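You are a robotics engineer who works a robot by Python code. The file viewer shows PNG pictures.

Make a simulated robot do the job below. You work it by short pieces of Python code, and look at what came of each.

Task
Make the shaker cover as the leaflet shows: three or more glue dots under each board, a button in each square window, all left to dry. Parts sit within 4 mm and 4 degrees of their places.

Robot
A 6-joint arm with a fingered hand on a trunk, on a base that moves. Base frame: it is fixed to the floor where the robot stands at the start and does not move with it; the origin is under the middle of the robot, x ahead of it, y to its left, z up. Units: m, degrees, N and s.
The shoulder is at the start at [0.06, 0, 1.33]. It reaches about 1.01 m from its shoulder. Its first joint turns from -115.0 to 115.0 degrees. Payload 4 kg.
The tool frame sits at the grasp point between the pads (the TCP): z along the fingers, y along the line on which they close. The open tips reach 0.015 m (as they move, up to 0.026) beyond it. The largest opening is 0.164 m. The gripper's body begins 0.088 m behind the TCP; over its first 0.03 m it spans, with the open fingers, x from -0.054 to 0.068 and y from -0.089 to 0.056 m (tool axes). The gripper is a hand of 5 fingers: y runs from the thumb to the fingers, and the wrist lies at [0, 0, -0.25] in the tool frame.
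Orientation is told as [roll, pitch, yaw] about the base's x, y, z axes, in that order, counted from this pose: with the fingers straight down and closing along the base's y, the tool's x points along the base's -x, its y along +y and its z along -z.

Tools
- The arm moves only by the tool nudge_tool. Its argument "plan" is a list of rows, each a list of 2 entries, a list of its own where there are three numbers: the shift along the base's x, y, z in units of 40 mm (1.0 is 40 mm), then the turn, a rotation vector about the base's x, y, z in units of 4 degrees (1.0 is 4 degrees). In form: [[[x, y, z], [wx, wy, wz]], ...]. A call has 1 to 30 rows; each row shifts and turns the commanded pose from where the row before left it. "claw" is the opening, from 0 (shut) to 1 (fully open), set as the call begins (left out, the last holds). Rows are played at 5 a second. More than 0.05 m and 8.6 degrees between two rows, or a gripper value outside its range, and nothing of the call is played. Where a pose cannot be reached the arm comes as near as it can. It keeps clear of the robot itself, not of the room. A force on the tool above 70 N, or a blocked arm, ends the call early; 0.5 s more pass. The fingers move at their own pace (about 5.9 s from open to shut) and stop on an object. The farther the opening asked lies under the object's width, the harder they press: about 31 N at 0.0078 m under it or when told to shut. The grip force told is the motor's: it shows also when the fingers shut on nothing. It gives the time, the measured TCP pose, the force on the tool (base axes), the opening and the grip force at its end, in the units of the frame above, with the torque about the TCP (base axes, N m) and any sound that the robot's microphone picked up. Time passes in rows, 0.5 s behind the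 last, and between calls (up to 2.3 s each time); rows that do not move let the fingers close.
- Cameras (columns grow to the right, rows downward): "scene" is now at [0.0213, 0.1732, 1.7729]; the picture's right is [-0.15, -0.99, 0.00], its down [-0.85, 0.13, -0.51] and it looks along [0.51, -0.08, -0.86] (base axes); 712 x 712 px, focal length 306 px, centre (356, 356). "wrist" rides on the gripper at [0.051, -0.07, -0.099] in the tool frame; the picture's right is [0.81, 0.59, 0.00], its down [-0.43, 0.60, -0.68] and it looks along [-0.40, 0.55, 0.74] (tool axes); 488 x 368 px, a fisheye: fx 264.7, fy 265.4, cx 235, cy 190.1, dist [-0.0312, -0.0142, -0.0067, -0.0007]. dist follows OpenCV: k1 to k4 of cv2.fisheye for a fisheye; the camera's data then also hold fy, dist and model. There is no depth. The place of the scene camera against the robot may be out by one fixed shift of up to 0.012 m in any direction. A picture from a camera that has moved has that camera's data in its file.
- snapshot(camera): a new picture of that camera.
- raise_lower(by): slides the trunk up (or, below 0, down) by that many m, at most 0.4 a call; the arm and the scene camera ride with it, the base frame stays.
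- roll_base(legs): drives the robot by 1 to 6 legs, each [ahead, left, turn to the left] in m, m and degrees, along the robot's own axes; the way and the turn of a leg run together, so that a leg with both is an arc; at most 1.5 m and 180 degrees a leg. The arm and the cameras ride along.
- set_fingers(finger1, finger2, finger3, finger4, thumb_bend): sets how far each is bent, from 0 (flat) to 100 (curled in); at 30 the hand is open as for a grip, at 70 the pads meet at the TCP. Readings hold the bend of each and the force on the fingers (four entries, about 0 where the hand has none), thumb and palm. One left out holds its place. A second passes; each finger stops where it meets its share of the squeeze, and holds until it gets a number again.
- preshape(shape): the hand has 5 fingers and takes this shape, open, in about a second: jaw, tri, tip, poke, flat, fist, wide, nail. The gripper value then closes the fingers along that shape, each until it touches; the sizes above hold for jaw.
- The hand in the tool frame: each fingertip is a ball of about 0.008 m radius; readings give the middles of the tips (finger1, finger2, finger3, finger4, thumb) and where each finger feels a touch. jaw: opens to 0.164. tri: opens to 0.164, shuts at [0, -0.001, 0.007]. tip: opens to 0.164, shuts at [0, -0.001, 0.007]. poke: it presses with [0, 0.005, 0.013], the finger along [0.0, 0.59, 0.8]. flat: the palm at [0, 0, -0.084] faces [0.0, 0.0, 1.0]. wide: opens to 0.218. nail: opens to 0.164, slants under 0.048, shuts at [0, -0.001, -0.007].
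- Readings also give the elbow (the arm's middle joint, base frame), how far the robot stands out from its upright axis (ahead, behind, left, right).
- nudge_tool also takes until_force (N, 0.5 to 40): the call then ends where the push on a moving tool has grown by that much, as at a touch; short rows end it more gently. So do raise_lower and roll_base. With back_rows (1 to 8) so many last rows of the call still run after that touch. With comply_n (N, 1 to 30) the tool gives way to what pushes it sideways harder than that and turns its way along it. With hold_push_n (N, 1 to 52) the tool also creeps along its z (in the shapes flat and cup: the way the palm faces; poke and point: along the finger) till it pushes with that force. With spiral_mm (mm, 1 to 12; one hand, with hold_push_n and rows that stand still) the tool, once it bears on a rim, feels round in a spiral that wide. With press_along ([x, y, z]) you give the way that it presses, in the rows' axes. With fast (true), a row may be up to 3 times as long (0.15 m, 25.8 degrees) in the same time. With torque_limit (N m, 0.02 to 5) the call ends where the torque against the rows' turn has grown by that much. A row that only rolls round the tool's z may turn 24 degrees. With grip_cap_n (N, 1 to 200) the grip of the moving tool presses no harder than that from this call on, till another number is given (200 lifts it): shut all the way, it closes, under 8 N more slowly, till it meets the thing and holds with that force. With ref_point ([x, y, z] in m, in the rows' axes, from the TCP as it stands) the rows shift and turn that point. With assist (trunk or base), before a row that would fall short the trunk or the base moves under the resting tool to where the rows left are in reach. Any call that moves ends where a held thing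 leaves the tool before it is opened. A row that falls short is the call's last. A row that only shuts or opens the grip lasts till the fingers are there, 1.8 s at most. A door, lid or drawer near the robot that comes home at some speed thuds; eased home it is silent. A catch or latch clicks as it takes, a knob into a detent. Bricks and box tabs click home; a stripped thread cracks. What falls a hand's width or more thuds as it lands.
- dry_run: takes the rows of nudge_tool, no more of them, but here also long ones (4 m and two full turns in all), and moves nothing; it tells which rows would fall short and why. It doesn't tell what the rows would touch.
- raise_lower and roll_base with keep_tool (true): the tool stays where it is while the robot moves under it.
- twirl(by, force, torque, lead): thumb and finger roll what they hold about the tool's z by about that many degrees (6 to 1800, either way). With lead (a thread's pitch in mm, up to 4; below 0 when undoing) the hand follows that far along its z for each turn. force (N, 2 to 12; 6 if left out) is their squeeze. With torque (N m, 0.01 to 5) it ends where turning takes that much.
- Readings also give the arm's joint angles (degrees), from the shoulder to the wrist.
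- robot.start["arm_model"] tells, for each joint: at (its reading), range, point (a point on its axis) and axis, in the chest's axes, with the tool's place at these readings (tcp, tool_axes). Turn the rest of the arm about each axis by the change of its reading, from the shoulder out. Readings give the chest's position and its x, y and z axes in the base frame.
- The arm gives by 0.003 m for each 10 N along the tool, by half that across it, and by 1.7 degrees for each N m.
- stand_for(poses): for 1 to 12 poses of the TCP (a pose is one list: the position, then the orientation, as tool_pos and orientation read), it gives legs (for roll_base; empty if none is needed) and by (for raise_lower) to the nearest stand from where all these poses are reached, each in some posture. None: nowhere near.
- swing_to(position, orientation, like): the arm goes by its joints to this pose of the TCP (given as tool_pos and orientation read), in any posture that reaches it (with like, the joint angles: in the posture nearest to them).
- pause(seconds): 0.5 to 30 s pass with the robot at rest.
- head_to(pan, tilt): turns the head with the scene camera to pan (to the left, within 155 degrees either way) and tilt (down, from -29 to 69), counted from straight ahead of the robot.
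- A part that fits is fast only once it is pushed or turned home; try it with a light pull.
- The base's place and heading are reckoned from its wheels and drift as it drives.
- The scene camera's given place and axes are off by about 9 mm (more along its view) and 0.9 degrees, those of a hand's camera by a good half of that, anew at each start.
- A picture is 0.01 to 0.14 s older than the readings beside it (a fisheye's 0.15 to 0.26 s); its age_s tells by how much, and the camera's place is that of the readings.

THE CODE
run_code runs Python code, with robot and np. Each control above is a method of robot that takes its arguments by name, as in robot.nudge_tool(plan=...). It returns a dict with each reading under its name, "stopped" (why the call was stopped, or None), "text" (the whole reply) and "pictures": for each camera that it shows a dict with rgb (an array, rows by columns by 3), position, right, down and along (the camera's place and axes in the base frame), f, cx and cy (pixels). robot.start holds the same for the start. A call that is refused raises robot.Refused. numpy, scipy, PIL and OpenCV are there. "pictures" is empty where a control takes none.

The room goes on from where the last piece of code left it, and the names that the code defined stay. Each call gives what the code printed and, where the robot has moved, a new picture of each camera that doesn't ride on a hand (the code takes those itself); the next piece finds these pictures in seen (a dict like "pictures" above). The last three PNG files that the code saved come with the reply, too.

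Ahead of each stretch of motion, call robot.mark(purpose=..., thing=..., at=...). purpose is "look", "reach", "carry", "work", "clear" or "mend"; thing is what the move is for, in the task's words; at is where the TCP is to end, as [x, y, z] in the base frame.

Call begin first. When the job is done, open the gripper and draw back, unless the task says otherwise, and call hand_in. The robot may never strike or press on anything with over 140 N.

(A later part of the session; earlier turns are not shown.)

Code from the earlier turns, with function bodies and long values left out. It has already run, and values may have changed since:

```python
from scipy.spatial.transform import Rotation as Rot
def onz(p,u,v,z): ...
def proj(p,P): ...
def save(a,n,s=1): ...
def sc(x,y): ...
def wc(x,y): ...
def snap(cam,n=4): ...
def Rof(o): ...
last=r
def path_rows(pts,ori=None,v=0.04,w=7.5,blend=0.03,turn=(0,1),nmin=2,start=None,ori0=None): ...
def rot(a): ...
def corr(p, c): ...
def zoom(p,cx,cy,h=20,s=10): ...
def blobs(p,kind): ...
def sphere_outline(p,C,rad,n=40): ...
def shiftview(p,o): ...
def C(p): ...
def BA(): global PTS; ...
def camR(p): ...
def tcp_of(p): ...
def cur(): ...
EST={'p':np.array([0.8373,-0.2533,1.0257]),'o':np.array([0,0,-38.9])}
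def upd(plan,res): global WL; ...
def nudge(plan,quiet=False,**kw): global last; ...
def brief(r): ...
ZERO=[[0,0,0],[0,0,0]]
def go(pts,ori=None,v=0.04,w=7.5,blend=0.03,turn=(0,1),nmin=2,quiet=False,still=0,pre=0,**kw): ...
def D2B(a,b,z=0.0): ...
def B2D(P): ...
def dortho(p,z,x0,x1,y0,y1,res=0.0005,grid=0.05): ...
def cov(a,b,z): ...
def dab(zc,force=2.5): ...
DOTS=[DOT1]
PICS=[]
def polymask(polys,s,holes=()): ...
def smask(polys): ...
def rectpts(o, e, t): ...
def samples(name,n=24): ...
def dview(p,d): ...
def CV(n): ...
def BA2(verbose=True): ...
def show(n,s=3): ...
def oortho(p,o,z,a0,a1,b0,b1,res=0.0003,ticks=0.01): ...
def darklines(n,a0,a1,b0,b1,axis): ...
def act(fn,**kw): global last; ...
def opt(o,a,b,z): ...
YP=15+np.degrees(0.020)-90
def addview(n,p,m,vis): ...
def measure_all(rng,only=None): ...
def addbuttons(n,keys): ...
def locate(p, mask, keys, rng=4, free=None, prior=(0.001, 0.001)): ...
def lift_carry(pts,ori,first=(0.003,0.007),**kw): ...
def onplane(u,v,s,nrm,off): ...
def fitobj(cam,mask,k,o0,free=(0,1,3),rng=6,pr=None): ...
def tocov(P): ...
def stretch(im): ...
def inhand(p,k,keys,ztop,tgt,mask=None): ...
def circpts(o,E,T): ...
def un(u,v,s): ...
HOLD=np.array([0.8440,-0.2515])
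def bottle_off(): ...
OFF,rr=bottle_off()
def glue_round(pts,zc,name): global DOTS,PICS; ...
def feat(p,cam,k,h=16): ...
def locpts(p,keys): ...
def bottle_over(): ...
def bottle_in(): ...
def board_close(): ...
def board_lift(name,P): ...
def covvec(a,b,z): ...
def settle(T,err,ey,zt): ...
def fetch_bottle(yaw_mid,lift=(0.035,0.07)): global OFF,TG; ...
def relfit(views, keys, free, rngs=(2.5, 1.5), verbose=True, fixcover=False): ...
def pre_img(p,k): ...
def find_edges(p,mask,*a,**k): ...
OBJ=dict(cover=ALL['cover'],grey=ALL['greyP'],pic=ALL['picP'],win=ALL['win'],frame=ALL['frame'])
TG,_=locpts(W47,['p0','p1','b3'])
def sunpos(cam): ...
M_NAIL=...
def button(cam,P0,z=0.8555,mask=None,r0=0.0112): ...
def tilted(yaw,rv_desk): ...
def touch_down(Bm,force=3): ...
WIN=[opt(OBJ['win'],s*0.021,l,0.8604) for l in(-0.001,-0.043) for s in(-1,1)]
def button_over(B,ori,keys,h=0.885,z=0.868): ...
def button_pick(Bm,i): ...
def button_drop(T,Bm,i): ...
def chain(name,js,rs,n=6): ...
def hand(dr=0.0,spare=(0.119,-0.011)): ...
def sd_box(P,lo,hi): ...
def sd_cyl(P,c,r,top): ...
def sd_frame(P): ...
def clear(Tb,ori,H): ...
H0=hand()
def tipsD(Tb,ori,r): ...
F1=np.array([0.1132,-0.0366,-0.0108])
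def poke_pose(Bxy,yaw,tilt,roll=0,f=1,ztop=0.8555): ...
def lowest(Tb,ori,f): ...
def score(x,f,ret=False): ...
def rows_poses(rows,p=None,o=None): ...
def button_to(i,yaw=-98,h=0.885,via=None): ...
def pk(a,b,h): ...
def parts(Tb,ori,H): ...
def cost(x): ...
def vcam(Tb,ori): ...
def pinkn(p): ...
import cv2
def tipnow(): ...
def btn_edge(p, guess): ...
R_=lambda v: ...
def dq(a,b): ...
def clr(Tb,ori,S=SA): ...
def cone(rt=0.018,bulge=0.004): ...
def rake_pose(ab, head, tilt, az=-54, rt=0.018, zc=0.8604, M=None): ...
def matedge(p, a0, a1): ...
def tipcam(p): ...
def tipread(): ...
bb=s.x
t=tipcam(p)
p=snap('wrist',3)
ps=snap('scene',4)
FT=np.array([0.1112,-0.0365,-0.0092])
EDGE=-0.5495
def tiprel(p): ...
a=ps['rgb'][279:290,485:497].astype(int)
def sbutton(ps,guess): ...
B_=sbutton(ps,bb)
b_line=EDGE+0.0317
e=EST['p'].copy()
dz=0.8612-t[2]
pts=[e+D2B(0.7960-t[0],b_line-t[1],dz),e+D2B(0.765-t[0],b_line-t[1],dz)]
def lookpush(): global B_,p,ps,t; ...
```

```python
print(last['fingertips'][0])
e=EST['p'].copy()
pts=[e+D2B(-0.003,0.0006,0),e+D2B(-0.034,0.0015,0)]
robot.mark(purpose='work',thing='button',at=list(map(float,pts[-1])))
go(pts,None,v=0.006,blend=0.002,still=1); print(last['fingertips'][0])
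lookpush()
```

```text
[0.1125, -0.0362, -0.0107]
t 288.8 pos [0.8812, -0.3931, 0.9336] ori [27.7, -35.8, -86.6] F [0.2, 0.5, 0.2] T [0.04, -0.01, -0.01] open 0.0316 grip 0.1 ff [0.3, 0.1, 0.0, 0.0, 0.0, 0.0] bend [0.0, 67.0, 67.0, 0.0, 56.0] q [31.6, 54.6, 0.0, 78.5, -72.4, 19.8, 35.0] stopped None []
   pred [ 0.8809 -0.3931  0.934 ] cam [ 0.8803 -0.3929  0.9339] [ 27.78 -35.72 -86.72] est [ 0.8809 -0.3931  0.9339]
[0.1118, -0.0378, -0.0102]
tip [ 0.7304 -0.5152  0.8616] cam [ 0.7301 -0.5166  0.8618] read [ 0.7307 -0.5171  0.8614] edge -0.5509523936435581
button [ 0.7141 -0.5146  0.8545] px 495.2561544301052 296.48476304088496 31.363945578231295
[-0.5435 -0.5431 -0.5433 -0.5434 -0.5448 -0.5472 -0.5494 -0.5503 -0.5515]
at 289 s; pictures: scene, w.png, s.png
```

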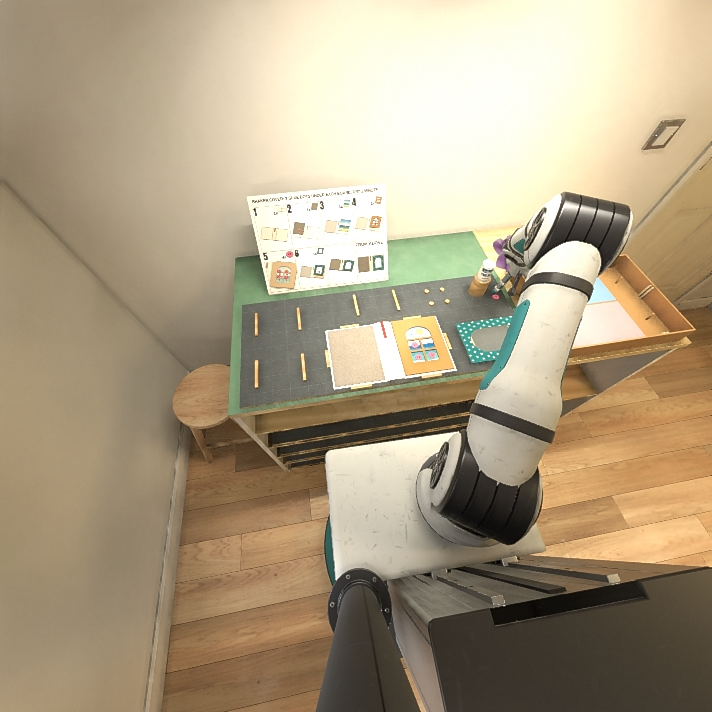

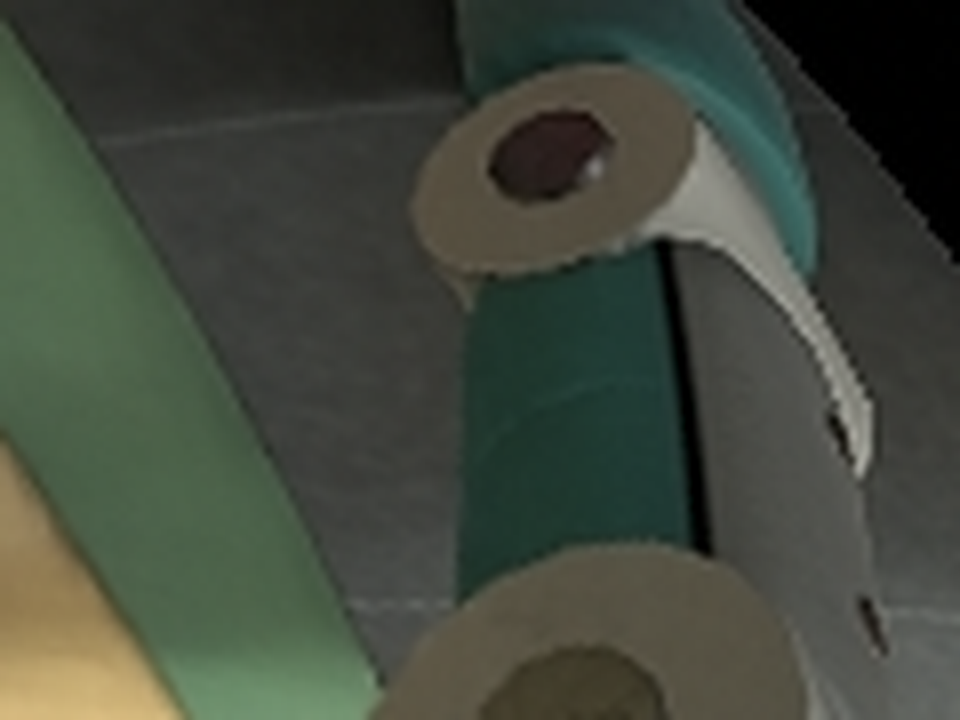

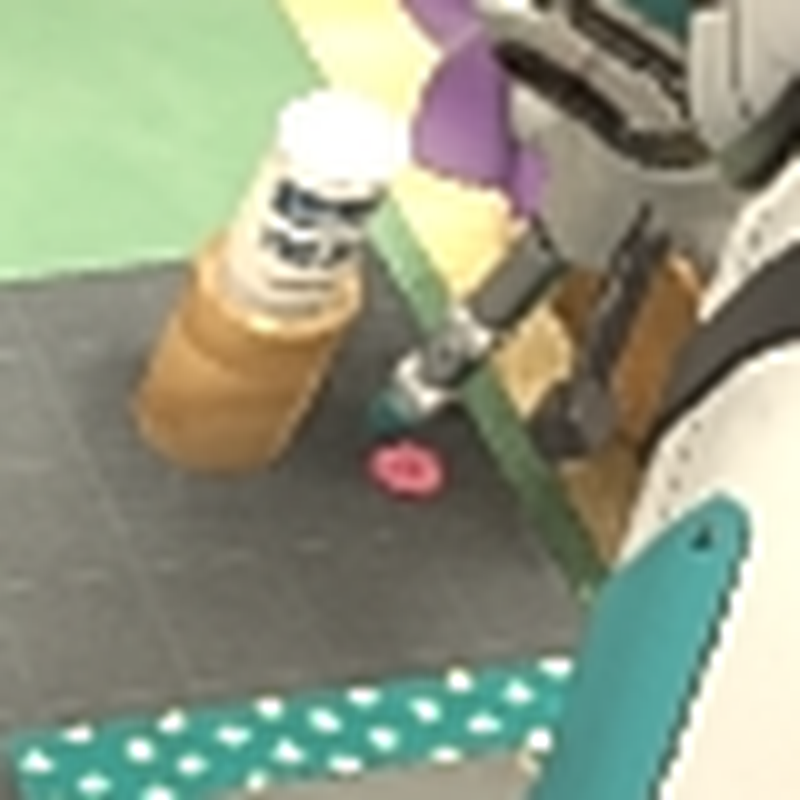

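```python
e=EST['p'].copy()
pts=[e+D2B(0.0005,-0.0045,0),e+D2B(-0.041,0.001,0)]
robot.mark(purpose='work',thing='button',at=list(map(float,pts[-1])))
go(pts,None,v=0.006,blend=0.001,still=1); print(last['fingertips'][0])
lookpush()
```

```text
t 291.2 pos [0.8404, -0.4016, 0.9329] ori [27.7, -35.8, -86.6] F [-0.5, -0.4, -0.7] T [-0.03, -0.03, 0.03] open 0.0316 grip 0.0 ff [0.0, 0.1, 0.0, 0.0, 0.0, 0.1] bend [0.0, 67.0, 67.0, 0.0, 56.0] q [33.6, 50.2, 0.0, 87.5, -86.5, 17.6, 48.3] stopped None []
   pred [ 0.841  -0.4027  0.9339] cam [ 0.8404 -0.4032  0.9344] [ 27.67 -35.72 -86.65] est [ 0.8408 -0.4026  0.9338]
[0.1127, -0.0365, -0.0105]
tip [ 0.6889 -0.513   0.8615] cam [ 0.6887 -0.5162  0.8624] read [ 0.6891 -0.5148  0.8607] edge -0.5526994551420212
button [ 0.6708 -0.5117  0.8545] px 499.36916180150126 306.4152418682235 34.01418439716312
[-0.5438 -0.5427 -0.5431 -0.5441 -0.546  -0.5485 -0.5494 -0.5505 -0.5517]
at 291 s; pictures: scene, w.png, s.png
```

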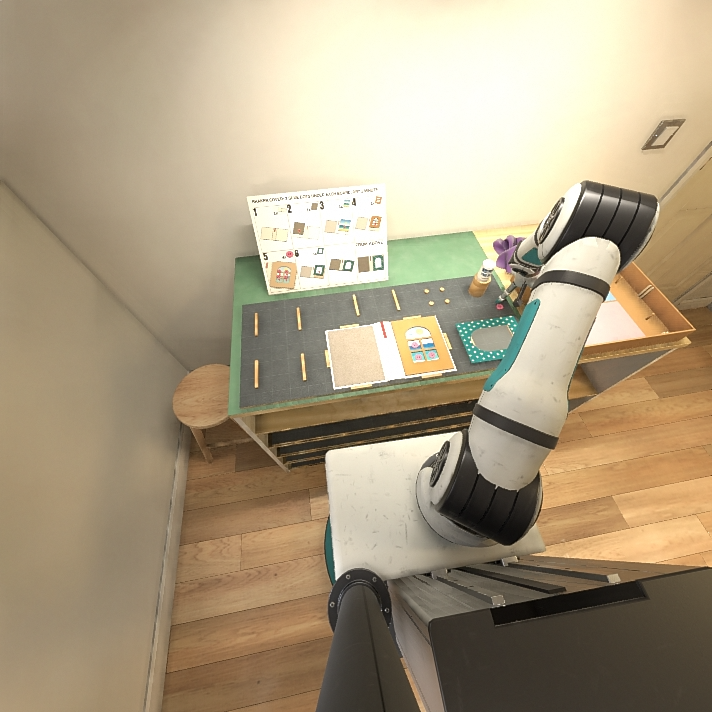

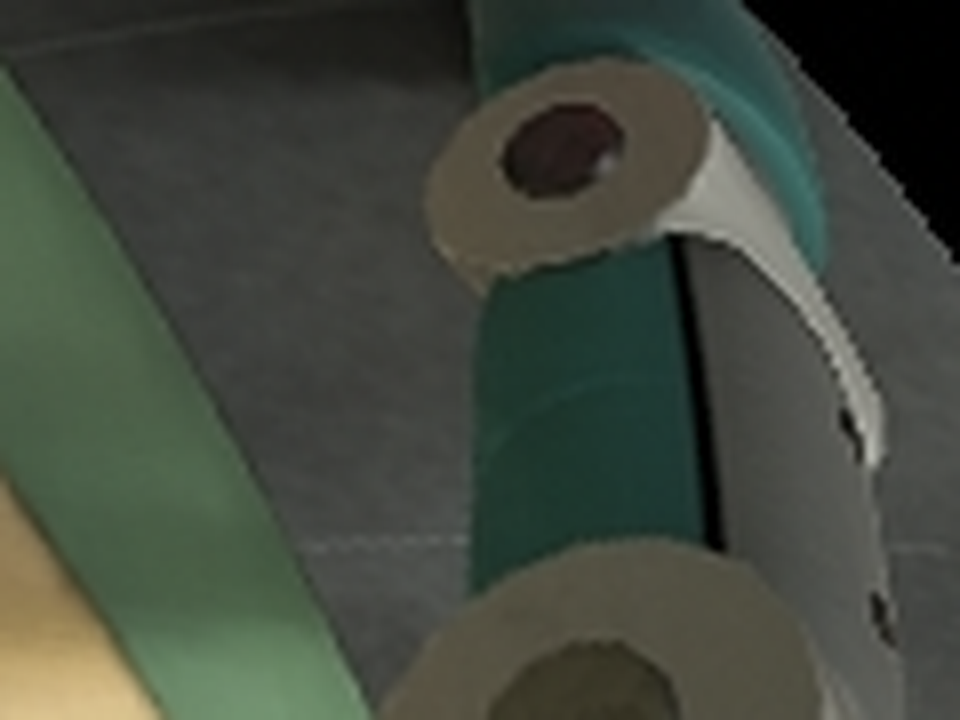

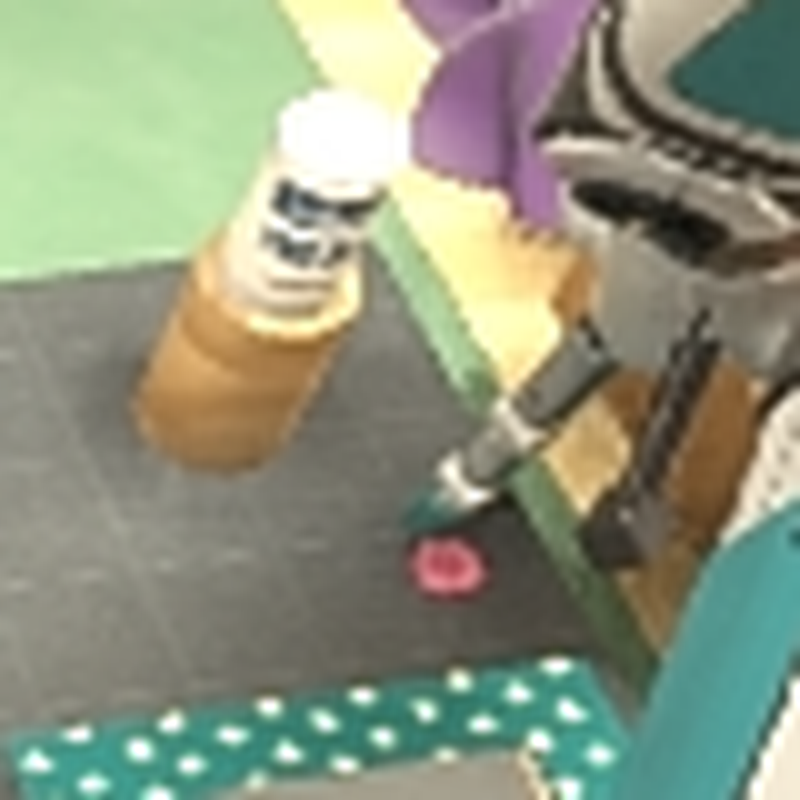

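```python
B4n=D2B(0.673,-0.512,0.8555)
print([(y,round(clr(np.r_[B4n[:2],0.853],[0,0,y]),4)) for y in range(-126,-103,2)])
def rows6(W,v=0.025,w=5.0,smooth=0.18):
    W=np.array([np.r_[EST['p'],EST['o']]]+[np.r_[a,b] for a,b in W],float)
    seg=np.maximum(np.linalg.norm(np.diff(W[:,:3],axis=0),axis=1)/v,np.linalg.norm(np.diff(W[:,3:],axis=0),axis=1)/w); c=np.r_[0,np.cumsum(seg)]
    u=np.linspace(0,c[-1],401); X=np.stack([np.interp(u,c,W[:,k]) for k in range(6)],1)
    m=int(400*smooth/2); Xp=np.vstack([2*X[0]-X[m:0:-1],X,2*X[-1]-X[-2:-m-2:-1]]); X=np.stack([np.convolve(Xp[:,k],np.ones(2*m+1)/(2*m+1),'valid') for k in range(6)],1)
    n=int(np.ceil(c[-1]))+2; wt=np.minimum(1,np.minimum((np.arange(n)+1)/2.5,(n-np.arange(n))/3.0)); s=np.r_[0,np.cumsum(wt)]/wt.sum()*c[-1]
    Y=np.stack([np.interp(s,u,X[:,k]) for k in range(6)],1); Rs=Rot.from_euler('xyz',Y[:,3:],degrees=True)
    return [[list(map(float,(Y[i+1,:3]-Y[i,:3])/0.04)),list(map(float,(Rs[i+1]*Rs[i].inv()).as_rotvec(degrees=True)/4))] for i in range(n)]
W=[(D2B(0.703,-0.595,0.948),[26,-34,-88]),(D2B(0.668,-0.52,0.912),[6,-8,-110]),(np.r_[B4n[:2],0.888],[0,0,-115]),(np.r_[B4n[:2],0.870],[0,0,-115])]
rows=rows6(W)
for p_,o_ in rows_poses(rows): print(np.round(B2D(p_),3),np.round(o_,1),clear(p_,o_,H0),'tip',np.round(B2D(p_+Rof(o_)@F1),3))
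print(robot.dry_run(plan=rows)['text'])
```

```text
[(-126, np.float64(0.0)), (-124, np.float64(0.0029)), (-122, np.float64(0.0056)), (-120, np.float64(0.0084)), (-118, np.float64(0.0085)), (-116, np.float64(0.0076)), (-114, np.float64(0.0068)), (-112, np.float64(0.006)), (-110, np.float64(0.0053)), (-108, np.float64(0.0046)), (-106, np.float64(0.0029)), (-104, np.float64(-0.0002))]
[ 0.706 -0.601  0.938] [ 26.9 -34.7 -87.5] (0.0176, 'th', 'tray') tip [ 0.688 -0.506  0.868]
[ 0.702 -0.592  0.944] [ 25.  -32.6 -89.2] (0.0271, 'th', 'tray') tip [ 0.688 -0.493  0.878]
[ 0.697 -0.582  0.942] [ 22.6 -29.6 -91.7] (0.0299, 'f1', 'holder') tip [ 0.688 -0.479  0.882]
[ 0.693 -0.573  0.938] [ 20.2 -26.5 -94.4] (0.0259, 'f1', 'holder') tip [ 0.69  -0.466  0.885]
[ 0.689 -0.564  0.933] [ 17.8 -23.3 -97. ] (0.0243, 'f1', 'holder') tip [ 0.692 -0.454  0.888]
[ 0.684 -0.555  0.929] [ 15.4 -20.2 -99.7] (0.0247, 'f1', 'holder') tip [ 0.694 -0.443  0.89 ]
[ 0.68  -0.546  0.925] [  13.   -17.1 -102.3] (0.0253, 'f2', 'bottle') tip [ 0.696 -0.432  0.894]
[ 0.676 -0.537  0.92 ] [  10.6  -13.9 -105. ] (0.0239, 'f2', 'bottle') tip [ 0.698 -0.422  0.897]
[ 0.672 -0.528  0.916] [   8.2  -10.8 -107.6] (0.0232, 'f2', 'bottle') tip [ 0.701 -0.413  0.9  ]
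[ 0.67  -0.521  0.91 ] [   5.7   -7.6 -110.1] (0.0172, 'f4', 'tray') tip [ 0.704 -0.407  0.902]
[ 0.67  -0.516  0.901] [   3.2   -4.2 -112.4] (0.0123, 'f4', 'tray') tip [ 0.71  -0.403  0.901]
[ 0.672 -0.513  0.888] [   1.1   -1.4 -114.1] (0.0153, 'f4', 'tray') tip [ 0.715 -0.402  0.896]
[ 0.673 -0.512  0.876] [   0.3   -0.4 -114.8] (0.0171, 'palm', 'bottle') tip [ 0.717 -0.402  0.886]
[ 0.673 -0.512  0.87 ] [  -0.    0. -115.] (0.0165, 'f1', 'holder') tip [ 0.718 -0.402  0.881]
every row is in reach
fingertips at the last pose, as now bent (base frame): [[0.797, -0.202, 0.88], [0.806, -0.316, 0.876], [0.795, -0.341, 0.876], [0.702, -0.407, 0.88], [0.761, -0.31, 0.876]]
at 291 s; pictures: scene
```

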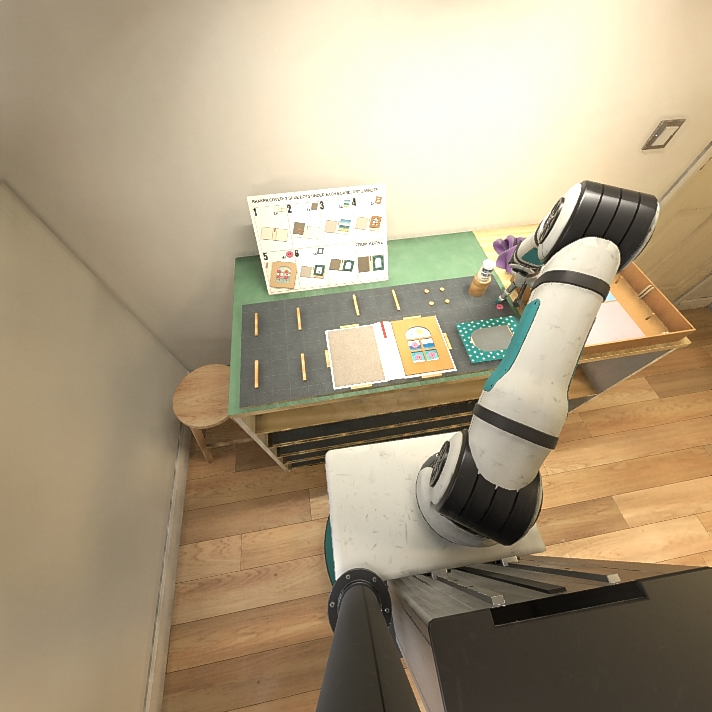

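```python
W=[(D2B(0.705,-0.596,0.948),[26.5,-34.5,-88]),(D2B(0.668,-0.52,0.912),[6,-8,-112]),(np.r_[B4n[:2],0.888],[0,0,-118]),(np.r_[B4n[:2],0.870],[0,0,-118])]
rows=rows6(W,v=0.02,w=4); c=min(clear(p_,o_,H0) for p_,o_ in rows_poses(rows)); print(len(rows),c); assert c[0]>0.009
robot.mark(purpose='reach',thing='button',at=[B4n[0],B4n[1],0.8525])
nudge(rows+[ZERO]*3)
p=snap('wrist',3); save(p['rgb'],'w.png',2)
T,o,cam=locate(p,M_NAIL,['frame'],rng=2.5)
Bm=button(cam,B4n,mask=M_NAIL); print(B2D(Bm-T)); print(parts(np.r_[Bm[:2],0.853],[0,0,-118],H0))
```

```text
18 (0.0123, 'f1', 'holder')
t 295.5 pos [0.7825, -0.3198, 0.8691] ori [0.1, -0.1, -118.2] F [0.1, 0.0, -0.4] T [-0.03, -0.01, 0.04] open 0.0316 grip 0.1 ff [0.0, 0.0, 0.0, 0.0, 0.1, 0.1] bend [0.0, 67.0, 67.0, 0.0, 56.0] q [35.0, 60.2, 0.0, 66.7, -0.3, 52.9, 7.9] stopped None ['mean force: [-0.04, 0.09, -0.4]']
   pred [ 0.7826 -0.3204  0.87  ] cam [ 0.7838 -0.3216  0.8687] [   0.15   -0.23 -118.08] est [ 0.7829 -0.3206  0.8693]
locate {'frame': 18} rms 0.13 [-0.3  0.1 -0.1  0.   0.  -0. ] tcp [ 0.7835 -0.3214  0.8685] [   0.15   -0.23 -118.08]
button [ 0.7821 -0.3219  0.8555  0.0106] desk [ 0.6721 -0.5134  0.8555] 35
[-0.0015 -0.0001 -0.013 ]
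{'f2': (0.024, 'holder'), 'f3': (0.015, 'tray'), 'th': (0.008, 'frame'), 'f1': (0.011, 'holder'), 'f4': (0.022, 'tray'), 'palm': (0.018, 'bottle'), 'cam': (0.061, 'bottle')}
at 296 s; pictures: scene, w.png
```

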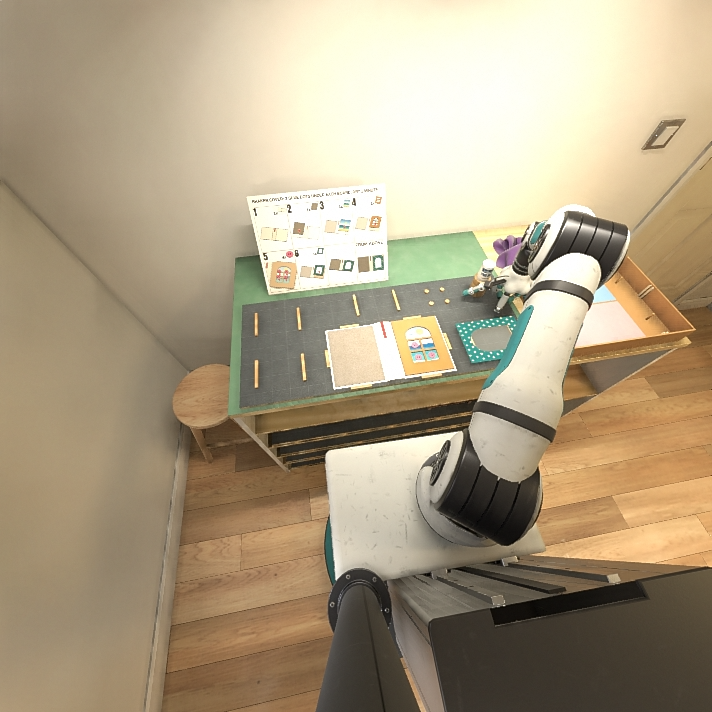

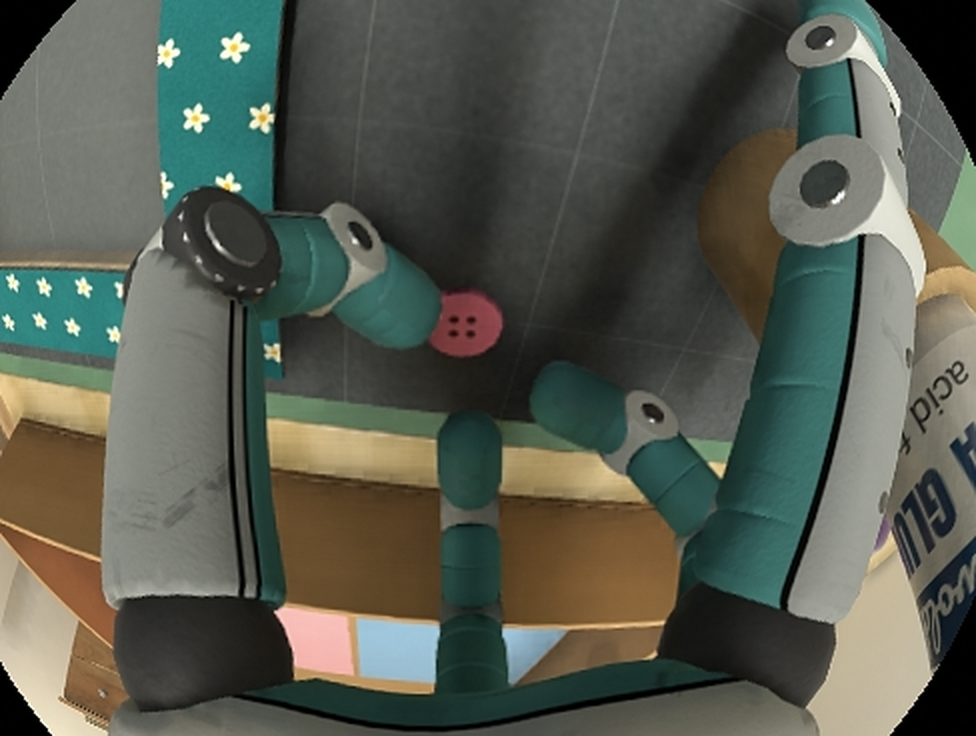

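```python
EST['p']=T
button_pick(Bm,1)
p,T,Bm=button_to(1,via=D2B(0.638,-0.486,0.885)); save(p['rgb'],'w.png',2)
```

```text
t 298.1 pos [0.7807, -0.3216, 0.8535] ori [0.1, -0.1, -118.2] F [-0.8, -1.3, 0.6] T [-0.02, -0.03, -0.02] open 0.0323 grip 0.1 ff [0.0, 0.3, 0.4, 0.1, 0.5, 0.0] bend [0.0, 67.0, 67.0, 0.0, 56.0] q [35.0, 61.5, 0.0, 66.8, -0.3, 51.5, 7.8] stopped stopped in row 10: the force on the tool changed by as much as was asked; the commanded pose now lies on the row's line, as far along as the tool got ['touch: [-, -, [-0.0137, 0.0198, 0.0015], -, [-0.0001, -0.0246, 0.0013]]', "stopped in row 10: the force on the tool changed by as much as was asked; the commanded pose now lies on the row's line, as far along as the tool got"]
   pred [ 0.7823 -0.3218  0.8472] cam [ 0.782  -0.3209  0.853 ] [   0.18   -0.21 -118.  ] est [ 0.7814 -0.3213  0.8533]
t 300.2 pos [0.7813, -0.3198, 0.8525] ori [0.0, 0.4, -118.0] F [0.7, 0.3, 2.4] T [0.3, 0.02, 0.06] open 0.0149 grip 5.2 ff [2.6, 3.0, 3.4, 0.9, 5.4, 0.0] bend [11.0, 72.0, 72.0, 21.0, 60.0] q [35.2, 61.7, 0.0, 66.5, 0.4, 51.8, 7.3] stopped None ['mean force: [0.28, 0.26, 3.06]', 'touch: [[0.1055, -0.0341, 0.001], [0.0064, 0.0092, -0.0008], [-0.0076, 0.0079, -0.0001], [-0.0902, -0.0351, 0.0006], [0.0009, -0.0094, -0.0025]]']
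   pred [ 0.7814 -0.3213  0.8533] cam [ 0.782  -0.3218  0.8539] [   0.06    0.22 -118.04] est [ 0.7815 -0.3211  0.8532]
t 301.2 pos [0.781, -0.3202, 0.8521] ori [0.1, -0.1, -118.0] F [0.5, 0.9, 2.8] T [0.03, -0.02, 0.0] open 0.0958 grip 6.2 ff [0.1, 2.4, 3.1, 0.0, 5.5, 0.1] bend [9.0, 72.0, 72.0, 17.0, 61.0] q [35.1, 61.6, 0.0, 66.5, -0.1, 51.7, 7.7] stopped None ['mean force: [-0.11, 0.59, 3.55]', 'touch: [-, [0.0061, 0.0087, -0.0022], [-0.0071, 0.0079, -0.002], -, [0.0005, -0.0098, -0.002]]']
  tips [[0.1096, -0.036, -0.0065], [0.01, 0.0136, -0.0062], [-0.0101, 0.0134, -0.007], [-0.0997, -0.0319, 0.0017], [0.0001, -0.0155, -0.0073]]
t 302.2 pos [0.78, -0.3218, 0.8725] ori [0.1, -0.2, -118.0] F [-0.2, 0.7, 0.2] T [-0.02, 0.02, 0.02] open 0.0944 grip 5.0 ff [0.0, 2.6, 2.4, 0.0, 4.6, 0.0] bend [10.0, 72.0, 71.0, 17.0, 61.0] q [35.1, 59.4, 0.0, 67.6, -0.3, 52.9, 7.7] stopped None ['touch: [-, [0.0063, 0.0101, -0.0002], [-0.0064, 0.0095, -0.0021], -, [0.002, -0.0103, -0.0015]]']
   pred [ 0.7814 -0.3212  0.873 ] cam [ 0.7813 -0.3224  0.874 ] [   0.16   -0.23 -118.05] est [ 0.7812 -0.3215  0.8731]
(0.0146, 'f4', 'frame')
t 305.7 pos [0.6062, -0.0799, 0.8651] ori [0.0, -0.2, -98.1] F [1.4, -0.7, -0.2] T [0.0, 0.01, 0.0] open 0.0944 grip 4.7 ff [0.0, 2.6, 2.2, 0.1, 4.7, 0.0] bend [10.0, 72.0, 71.0, 17.0, 61.0] q [14.1, 34.9, 0.0, 117.7, -0.2, 27.4, 8.9] stopped None ['mean force: [0.06, -0.22, -0.08]', 'touch: [-, [0.0056, 0.0095, -0.0011], [-0.007, 0.0089, -0.0017], -, [0.0009, -0.0101, -0.0021]]']
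   pred [ 0.606  -0.0835  0.8665] cam [ 0.6079 -0.0825  0.8657] [  0.14  -0.18 -98.07] est [ 0.6066 -0.0821  0.8658]
locate {'win': 36, 'frame': 13, 'grey': 0} rms 0.43 [-0.3  0.  -1.4  0.   0.1 -0.2] tcp [ 0.6076 -0.0825  0.8644] [  0.13  -0.18 -98.08]
button [ 0.607  -0.082   0.8669  0.011 ] desk [ 0.5651 -0.2363  0.8669] 34
off window (mm) [1.2993 1.2003] tcp [1.7553 0.5541] 0.8643637590395257 [[0.1065, -0.0346, -0.0058], [0.0099, 0.0146, -0.0065], [-0.0101, 0.0134, -0.007], [-0.1002, -0.0324, -0.0006], [0.0001, -0.0155, -0.0073]]
at 306 s; pictures: scene, w.png
```

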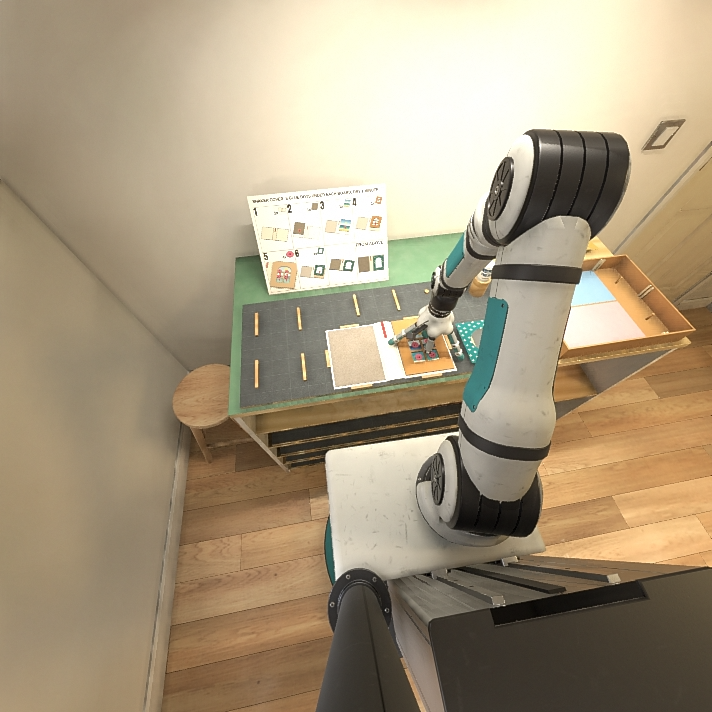

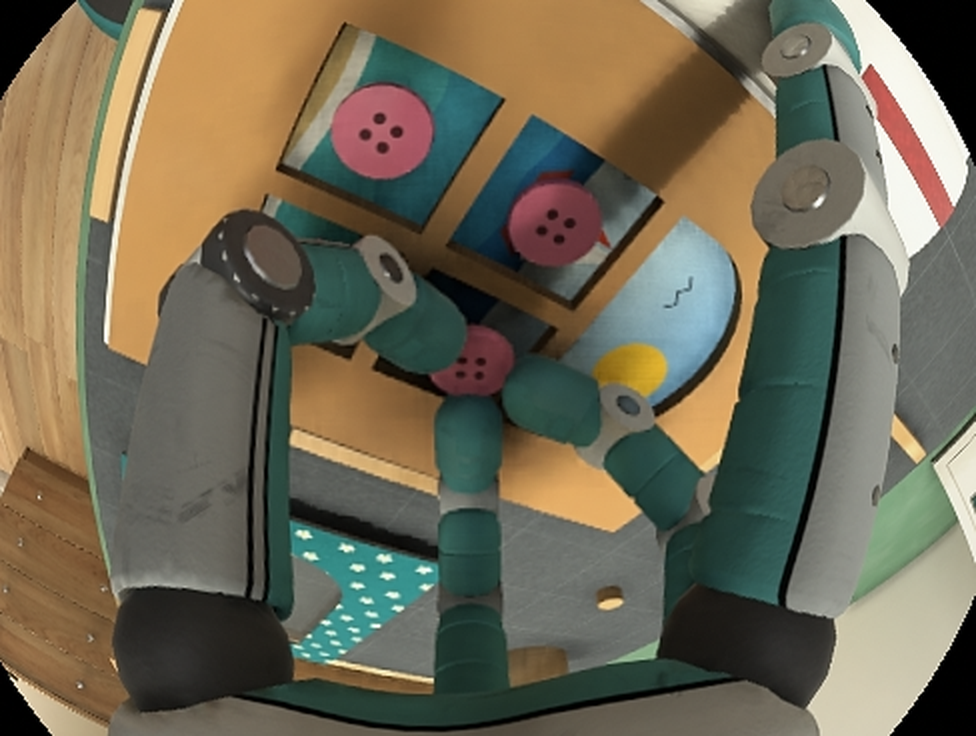

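```python
p=button_drop(T,Bm,1); save(p['rgb'],'w.png',2)
T,o,cam=locate(p,M_NAIL,['win','frame'],rng=3); EST['p']=T
for i in (0,1,2):
    b=button(cam,WIN[i],z=0.8588,mask=M_NAIL); print(i,1000*(tocov(b)-tocov(WIN[i])))
```

```text
t 308.1 pos [0.6055, -0.0824, 0.8658] ori [0.0, -0.2, -98.1] F [-0.6, -0.6, -0.3] T [0.03, -0.01, 0.02] open 0.0322 grip 0.0 ff [0.0, 0.1, 0.0, 0.0, 0.0, 0.0] bend [0.0, 67.0, 67.0, 0.0, 56.0] q [14.3, 34.8, 0.0, 117.9, -0.2, 27.3, 8.7] stopped None ['mean force: [0.07, 0.05, 0.09]']
   pred [ 0.6064 -0.0834  0.8643] cam [ 0.6055 -0.0836  0.8652] [ -0.06  -0.11 -98.19] est [ 0.6061 -0.0833  0.8647]
nail [[0.1127, -0.0372, -0.0108], [0.0141, 0.0194, -0.007], [-0.0152, 0.0199, -0.0068], [-0.1121, -0.0371, -0.0112], [0.0001, -0.0245, -0.0073]]
locate {'win': 37, 'frame': 13} rms 0.38 [ 0.2  0.   0.2 -0.1 -0.2  0.3] tcp [ 0.6058 -0.0835  0.8655] [ -0.05  -0.11 -98.18]
button [ 0.5962 -0.0443  0.8588  0.0106] desk [ 0.5644 -0.1971  0.8588] 47
0 [ 1.2453 -1.5603]
button [ 0.6067 -0.0842  0.8588  0.0105] desk [ 0.5643 -0.2384  0.8588] 39
1 [ 0.4726 -0.8682]
button [ 0.5541 -0.0554  0.8588  0.0105] desk [ 0.5209 -0.1969  0.8588] 48
2 [-0.2462 -0.705 ]
at 308 s; pictures: scene, w.png
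```

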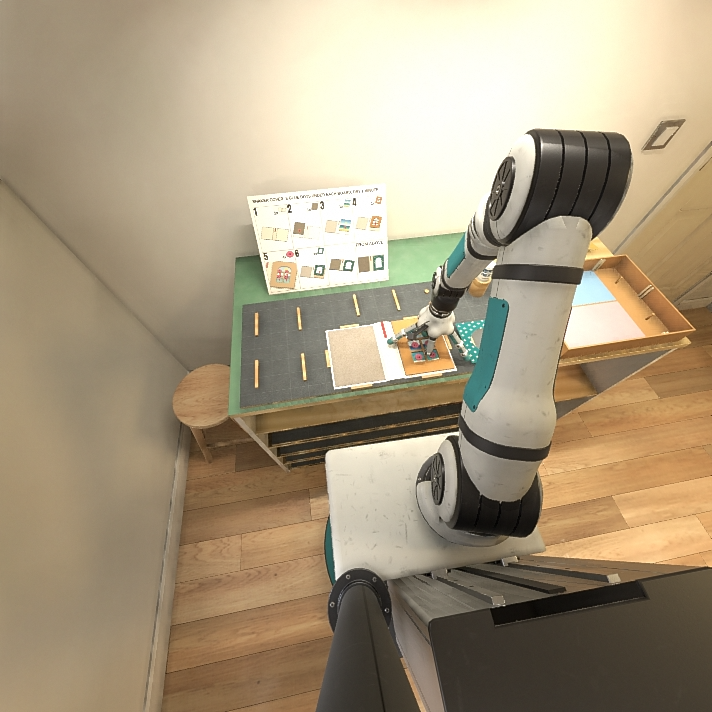

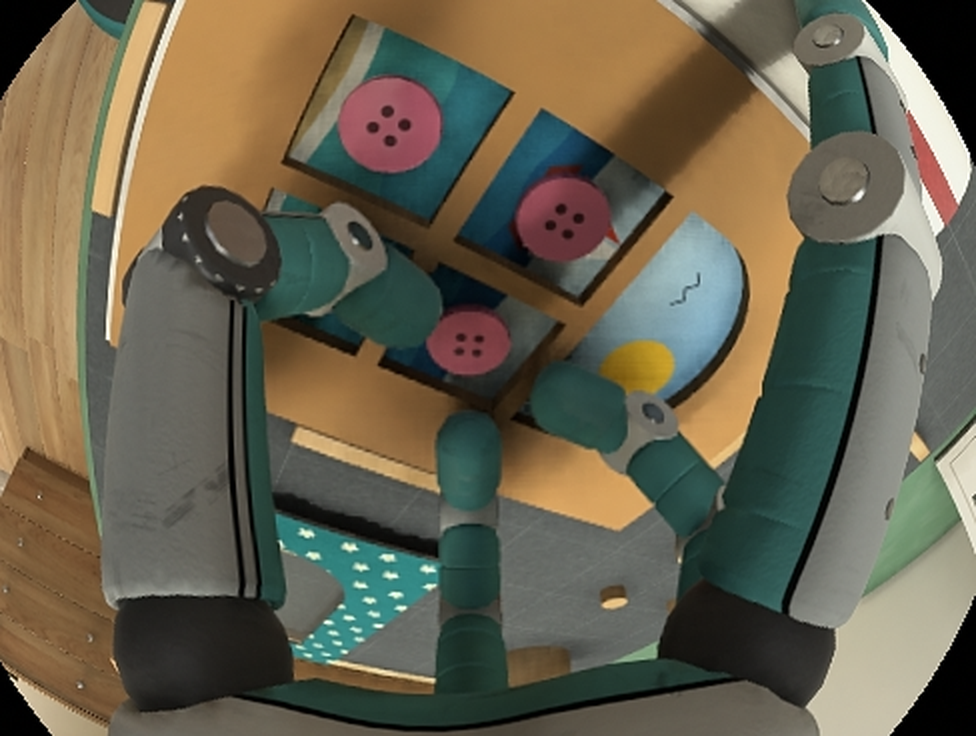

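```python
print(PTS, TG, OFF, HOLD)
TG_old=TG.copy()
def fetch_bottle(yaw_mid,lift=(0.035,0.07)):
    global OFF,TG
    e=EST['p'].copy()
    go([e+[0,0,lift[0]],e+D2B(0.025,-0.02,lift[1])],[0,0,yaw_mid],turn=(0.3,1),blend=0.02,quiet=True)
    robot.mark(purpose='reach',thing='glue bottle',at=[*HOLD,0.957])
    act(robot.preshape,shape='jaw')
    p1=snap('wrist',3)
    go([[0.80,-0.215,1.03],[*HOLD,1.025],[*HOLD,0.99]],[0,0,YP],claw=0.4,turn=(0,0.8),blend=0.015,grip_cap_n=8)
    go([[*HOLD,0.957]],v=0.02,claw=0.3)
    nudge([ZERO]*6,claw=0.0,grip_cap_n=8)
    OFF,rr=bottle_off(); print(OFF,rr)
    p2=snap('wrist',2); TG,_=locpts(p2,['p0','p1'])
    return p1,p2
p1,p2=fetch_bottle(-90)
save(p1['rgb'],'w1.png',2); save(p2['rgb'],'w2.png',2)
```

```text
{'b1': array([0.722 , 0.2873, 0.8555]), 'b2': array([0.5499, 0.2398, 0.8557]), 'b3': array([ 0.7658, -0.3065,  0.8549]), 'b4': array([ 0.8939, -0.292 ,  0.8575]), 'p0': array([ 0.8205, -0.0807,  0.859 ]), 'p1': array([ 0.8355, -0.1336,  0.8592]), 'p2': array([ 0.7674, -0.0963,  0.8594]), 'p3': array([ 0.7828, -0.149 ,  0.8592]), 'top': array([ 0.837 , -0.2524,  0.9826])} [ 0.8435 -0.2513  0.9586] [-0.0014  0.0006  0.    ] [ 0.844  -0.2515]
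t 310.1 pos [0.6324, -0.0939, 0.9356] ori [0.0, -0.2, -89.9] F [0.3, 0.1, 0.0] T [0.01, 0.05, -0.01] open 0.1571 grip 0.0 ff [0.0, 0.0, 0.1, 0.1, 0.0, 0.0] bend [29.0, 31.0, 31.0, 29.0, 32.0] q [15.7, 28.4, 0.0, 113.7, -0.2, 37.8, -0.9] stopped None []
  tips [[0.0868, -0.0278, 0.0076], [0.0523, 0.0713, 0.007], [-0.0522, 0.0719, 0.0077], [-0.0858, -0.0271, 0.006], [0.0, -0.0865, 0.0073]]
t 313.2 pos [0.8426, -0.2517, 0.9877] ori [-0.2, 0.2, -73.6] F [0.1, 0.0, -0.2] T [-0.03, 0.04, 0.0] open 0.065 grip 0.0 ff [0.1, 0.0, 0.0, 0.1, 0.0, 0.0] bend [54.0, 54.0, 54.0, 54.0, 54.0] q [28.3, 57.5, 0.0, 53.2, 0.1, 69.4, -30.0] stopped None []
   pred [ 0.844  -0.2515  0.99  ] cam [ 0.8443 -0.2533  0.9896] [ -0.15   0.1  -73.8 ] est [ 0.8437 -0.2521  0.9892]
t 314.1 pos [0.8442, -0.2518, 0.9531] ori [-0.2, 0.1, -73.6] F [1.3, 0.1, -0.3] T [0.02, 0.0, 0.0] open 0.0514 grip 0.0 ff [0.0, 0.0, 0.0, 0.1, 0.0, 0.0] bend [57.0, 58.0, 58.0, 57.0, 58.0] q [28.2, 60.2, 0.0, 53.3, 0.1, 66.5, -29.9] stopped None []
   pred [ 0.844  -0.2515  0.957 ] cam [ 0.8449 -0.2521  0.9543] [ -0.01   0.08 -73.78] est [ 0.8442 -0.2517  0.9558]
t 316.4 pos [0.8448, -0.2522, 0.9548] ori [-0.2, 0.2, -73.6] F [-0.9, -0.1, 0.3] T [0.02, 0.02, -0.06] open 0.0326 grip 5.6 ff [6.0, 6.3, 4.9, 5.3, 5.7, 0.0] bend [61.0, 61.0, 62.0, 63.0, 62.0] q [28.2, 60.1, 0.0, 53.5, 0.2, 66.5, -29.9] stopped None ['mean force: [0.0, -0.02, 0.16]', 'touch: [[0.0199, -0.0061, 0.0067], [0.0117, 0.0164, 0.0074], [-0.0108, 0.0134, 0.0057], [-0.0162, -0.006, 0.0069], [-0.0005, -0.0188, 0.0066]]']
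   pred [ 0.8442 -0.2517  0.9558] cam [ 0.8444 -0.2525  0.9543] [ -0.03   0.13 -73.78] est [ 0.8443 -0.2519  0.9554]
[-0.001   0.0009  0.    ] 0.024665672552990334
locpts ['p0', 'p1'] [-0.3  0.2 -0.1  0.   0.   0. ] [ 0.8441 -0.2523  0.9543] [ -0.03   0.13 -73.78] rms 0.13
at 316 s; pictures: scene, w1.png, w2.png
```

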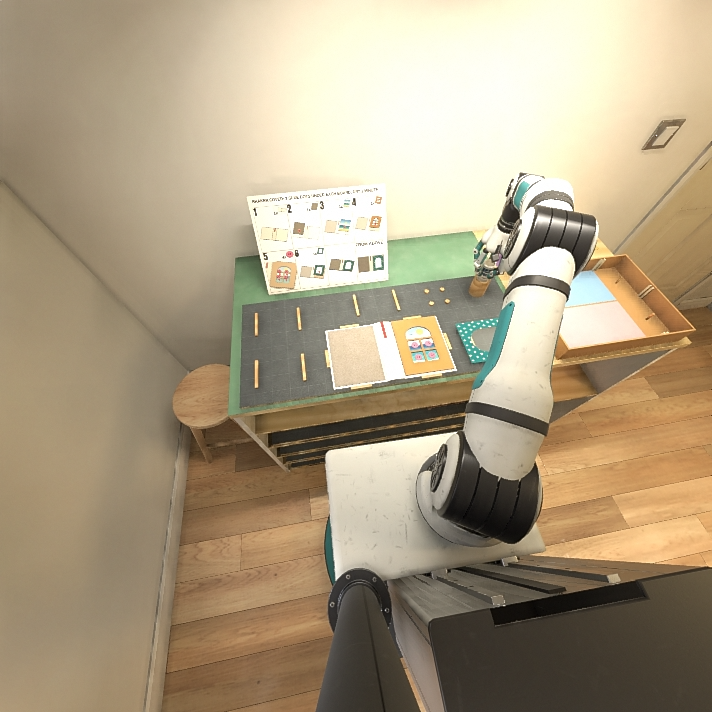

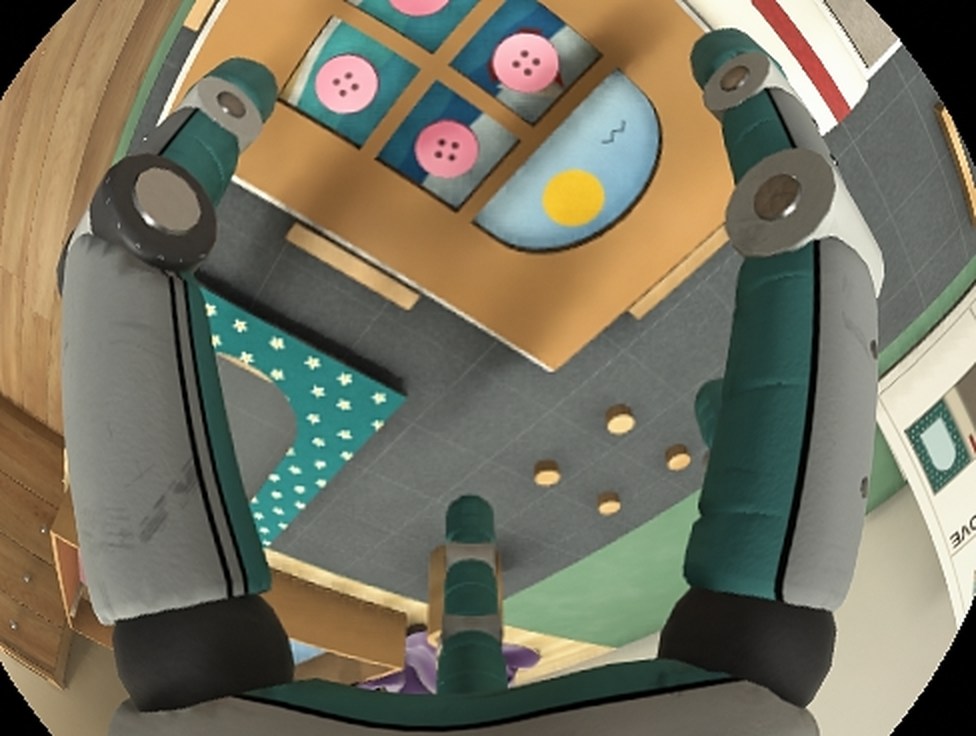

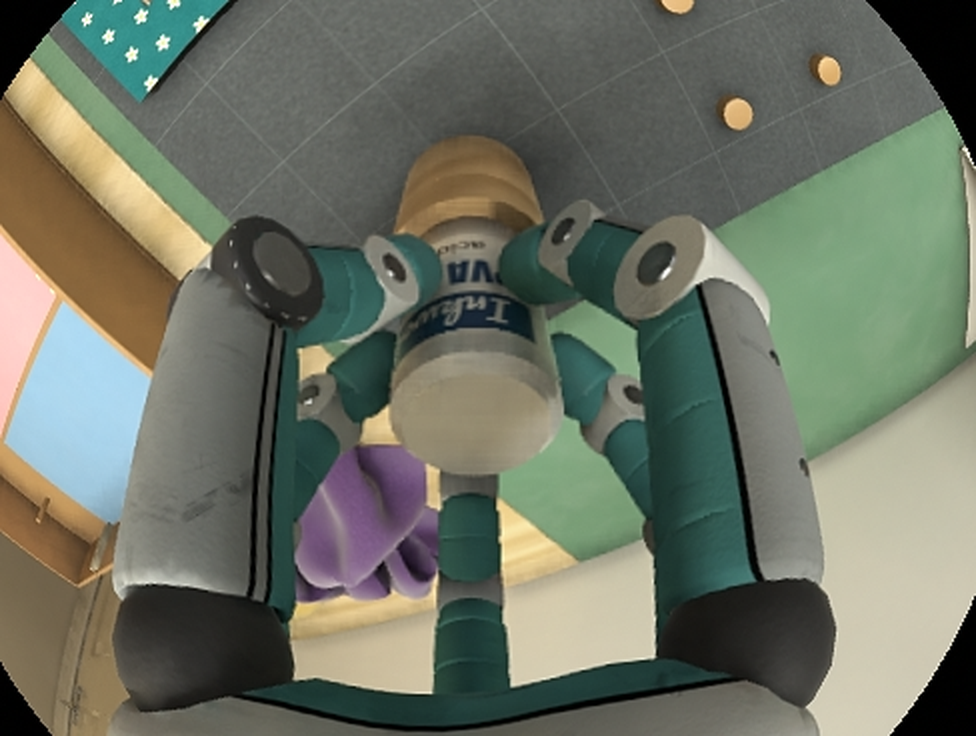

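```python
ps=snap('scene',5)
im1=oortho(C(p1),OBJ['frame'],0.862,-0.09,0.09,-0.11,0.11,0.0004)
im2=oortho(C(ps),OBJ['frame'],0.862,-0.09,0.09,-0.11,0.11,0.0004)
ims=[]
for im in (im1,im2):
    im=np.ascontiguousarray(im).astype(np.uint8)
    for a in(-0.053,0.053):
        for b in(-0.078,0.078): cv2.circle(im,(int((0.11-b)/0.0004),int((0.09-a)/0.0004)),8,(255,0,0),2)
    ims.append(im)
save(np.hstack(ims),'o.png',1)
```

```text
at 316 s; pictures: o.png
```

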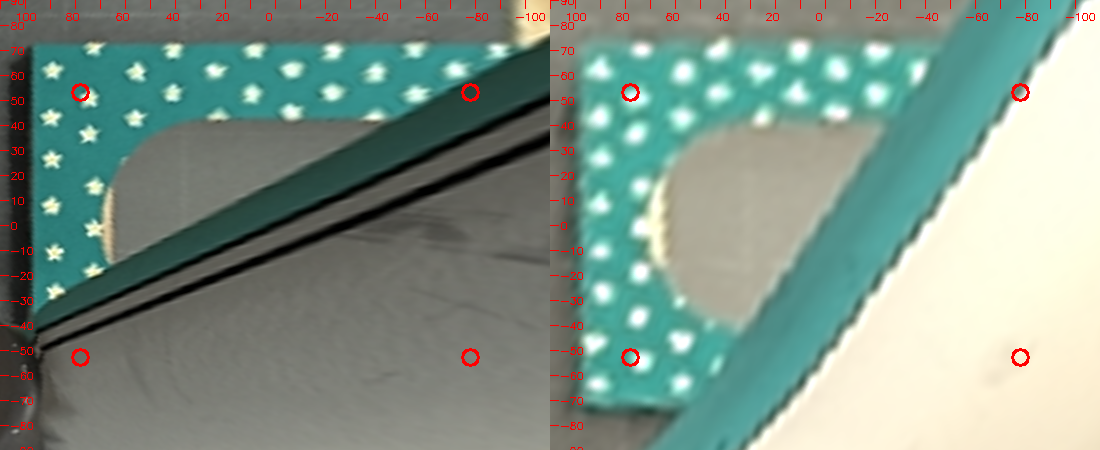

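```python
zc=TG[2]-0.0045
glue_round([(-0.078,-0.156),(-0.078,-0.048),(0.080,-0.048),(0.080,-0.156)],zc,'frame')
print([np.round(tocov(d)*1000,1) for d in DOTS])
p=bottle_over()
ps=snap('scene',6)
save(oortho(C(ps),OBJ['cover'],0.8608,-0.11,0.11,-0.19,-0.015,0.0003),'o.png',1)
save(p['rgb'],'w.png',2); save(PICS[-1]['rgb'],'w1.png',2); print(TG,EST['p'])
```

```text
dab t 322.5 [ 0.5424 -0.1391  0.951 ] [-0.3, -0.8, -1.1] stopped in row 6:  2
dab t 326.8 [ 0.5114 -0.0348  0.9504] [0.1, -1.6, -1.3] stopped in row 8:  2
dab t 331.4 [0.6629 0.0087 0.9512] [0.5, -0.1, -0.6] stopped in row 7:  2
dab t 335.5 [ 0.6937 -0.0943  0.9512] [-0.5, -1.2, 0.3] stopped in row 8:  2
[array([ -77. , -156.7]), array([-77.9, -47.9]), array([ 79.8, -48.1]), array([  80.8, -155.7])]
t 339.3 pos [0.8395, -0.2527, 1.0128] ori [-0.1, 0.1, -73.7] F [-0.4, 1.2, -1.1] T [0.0, -0.01, -0.01] open 0.0316 grip 8.4 ff [8.8, 9.9, 5.8, 6.9, 8.2, 0.0] bend [62.0, 62.0, 62.0, 62.0, 62.0] q [28.3, 55.4, 0.0, 53.6, 0.1, 71.1, -30.0] stopped None ['mean force: [0.09, -0.37, -1.06]', 'touch: [[0.0187, -0.006, 0.0067], [0.0118, 0.0163, 0.0068], [-0.0108, 0.014, 0.0079], [-0.017, -0.0057, 0.0072], [0.0, -0.0191, 0.0066]]']
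   pred [ 0.8441 -0.2523  1.015 ] cam [ 0.8403 -0.253   1.0122] [ -0.01   0.14 -73.73] est [ 0.8399 -0.2528  1.0125]
locpts ['p0', 'p1'] [ 0.2 -0.3 -0.1 -0.  -0.  -0. ] [ 0.8405 -0.2533  1.012 ] [ -0.01   0.14 -73.74] rms 0.15
[ 0.8441 -0.2523  0.9543] [ 0.8405 -0.2533  1.012 ]
at 339 s; pictures: scene, o.png, w.png, w1.png
```

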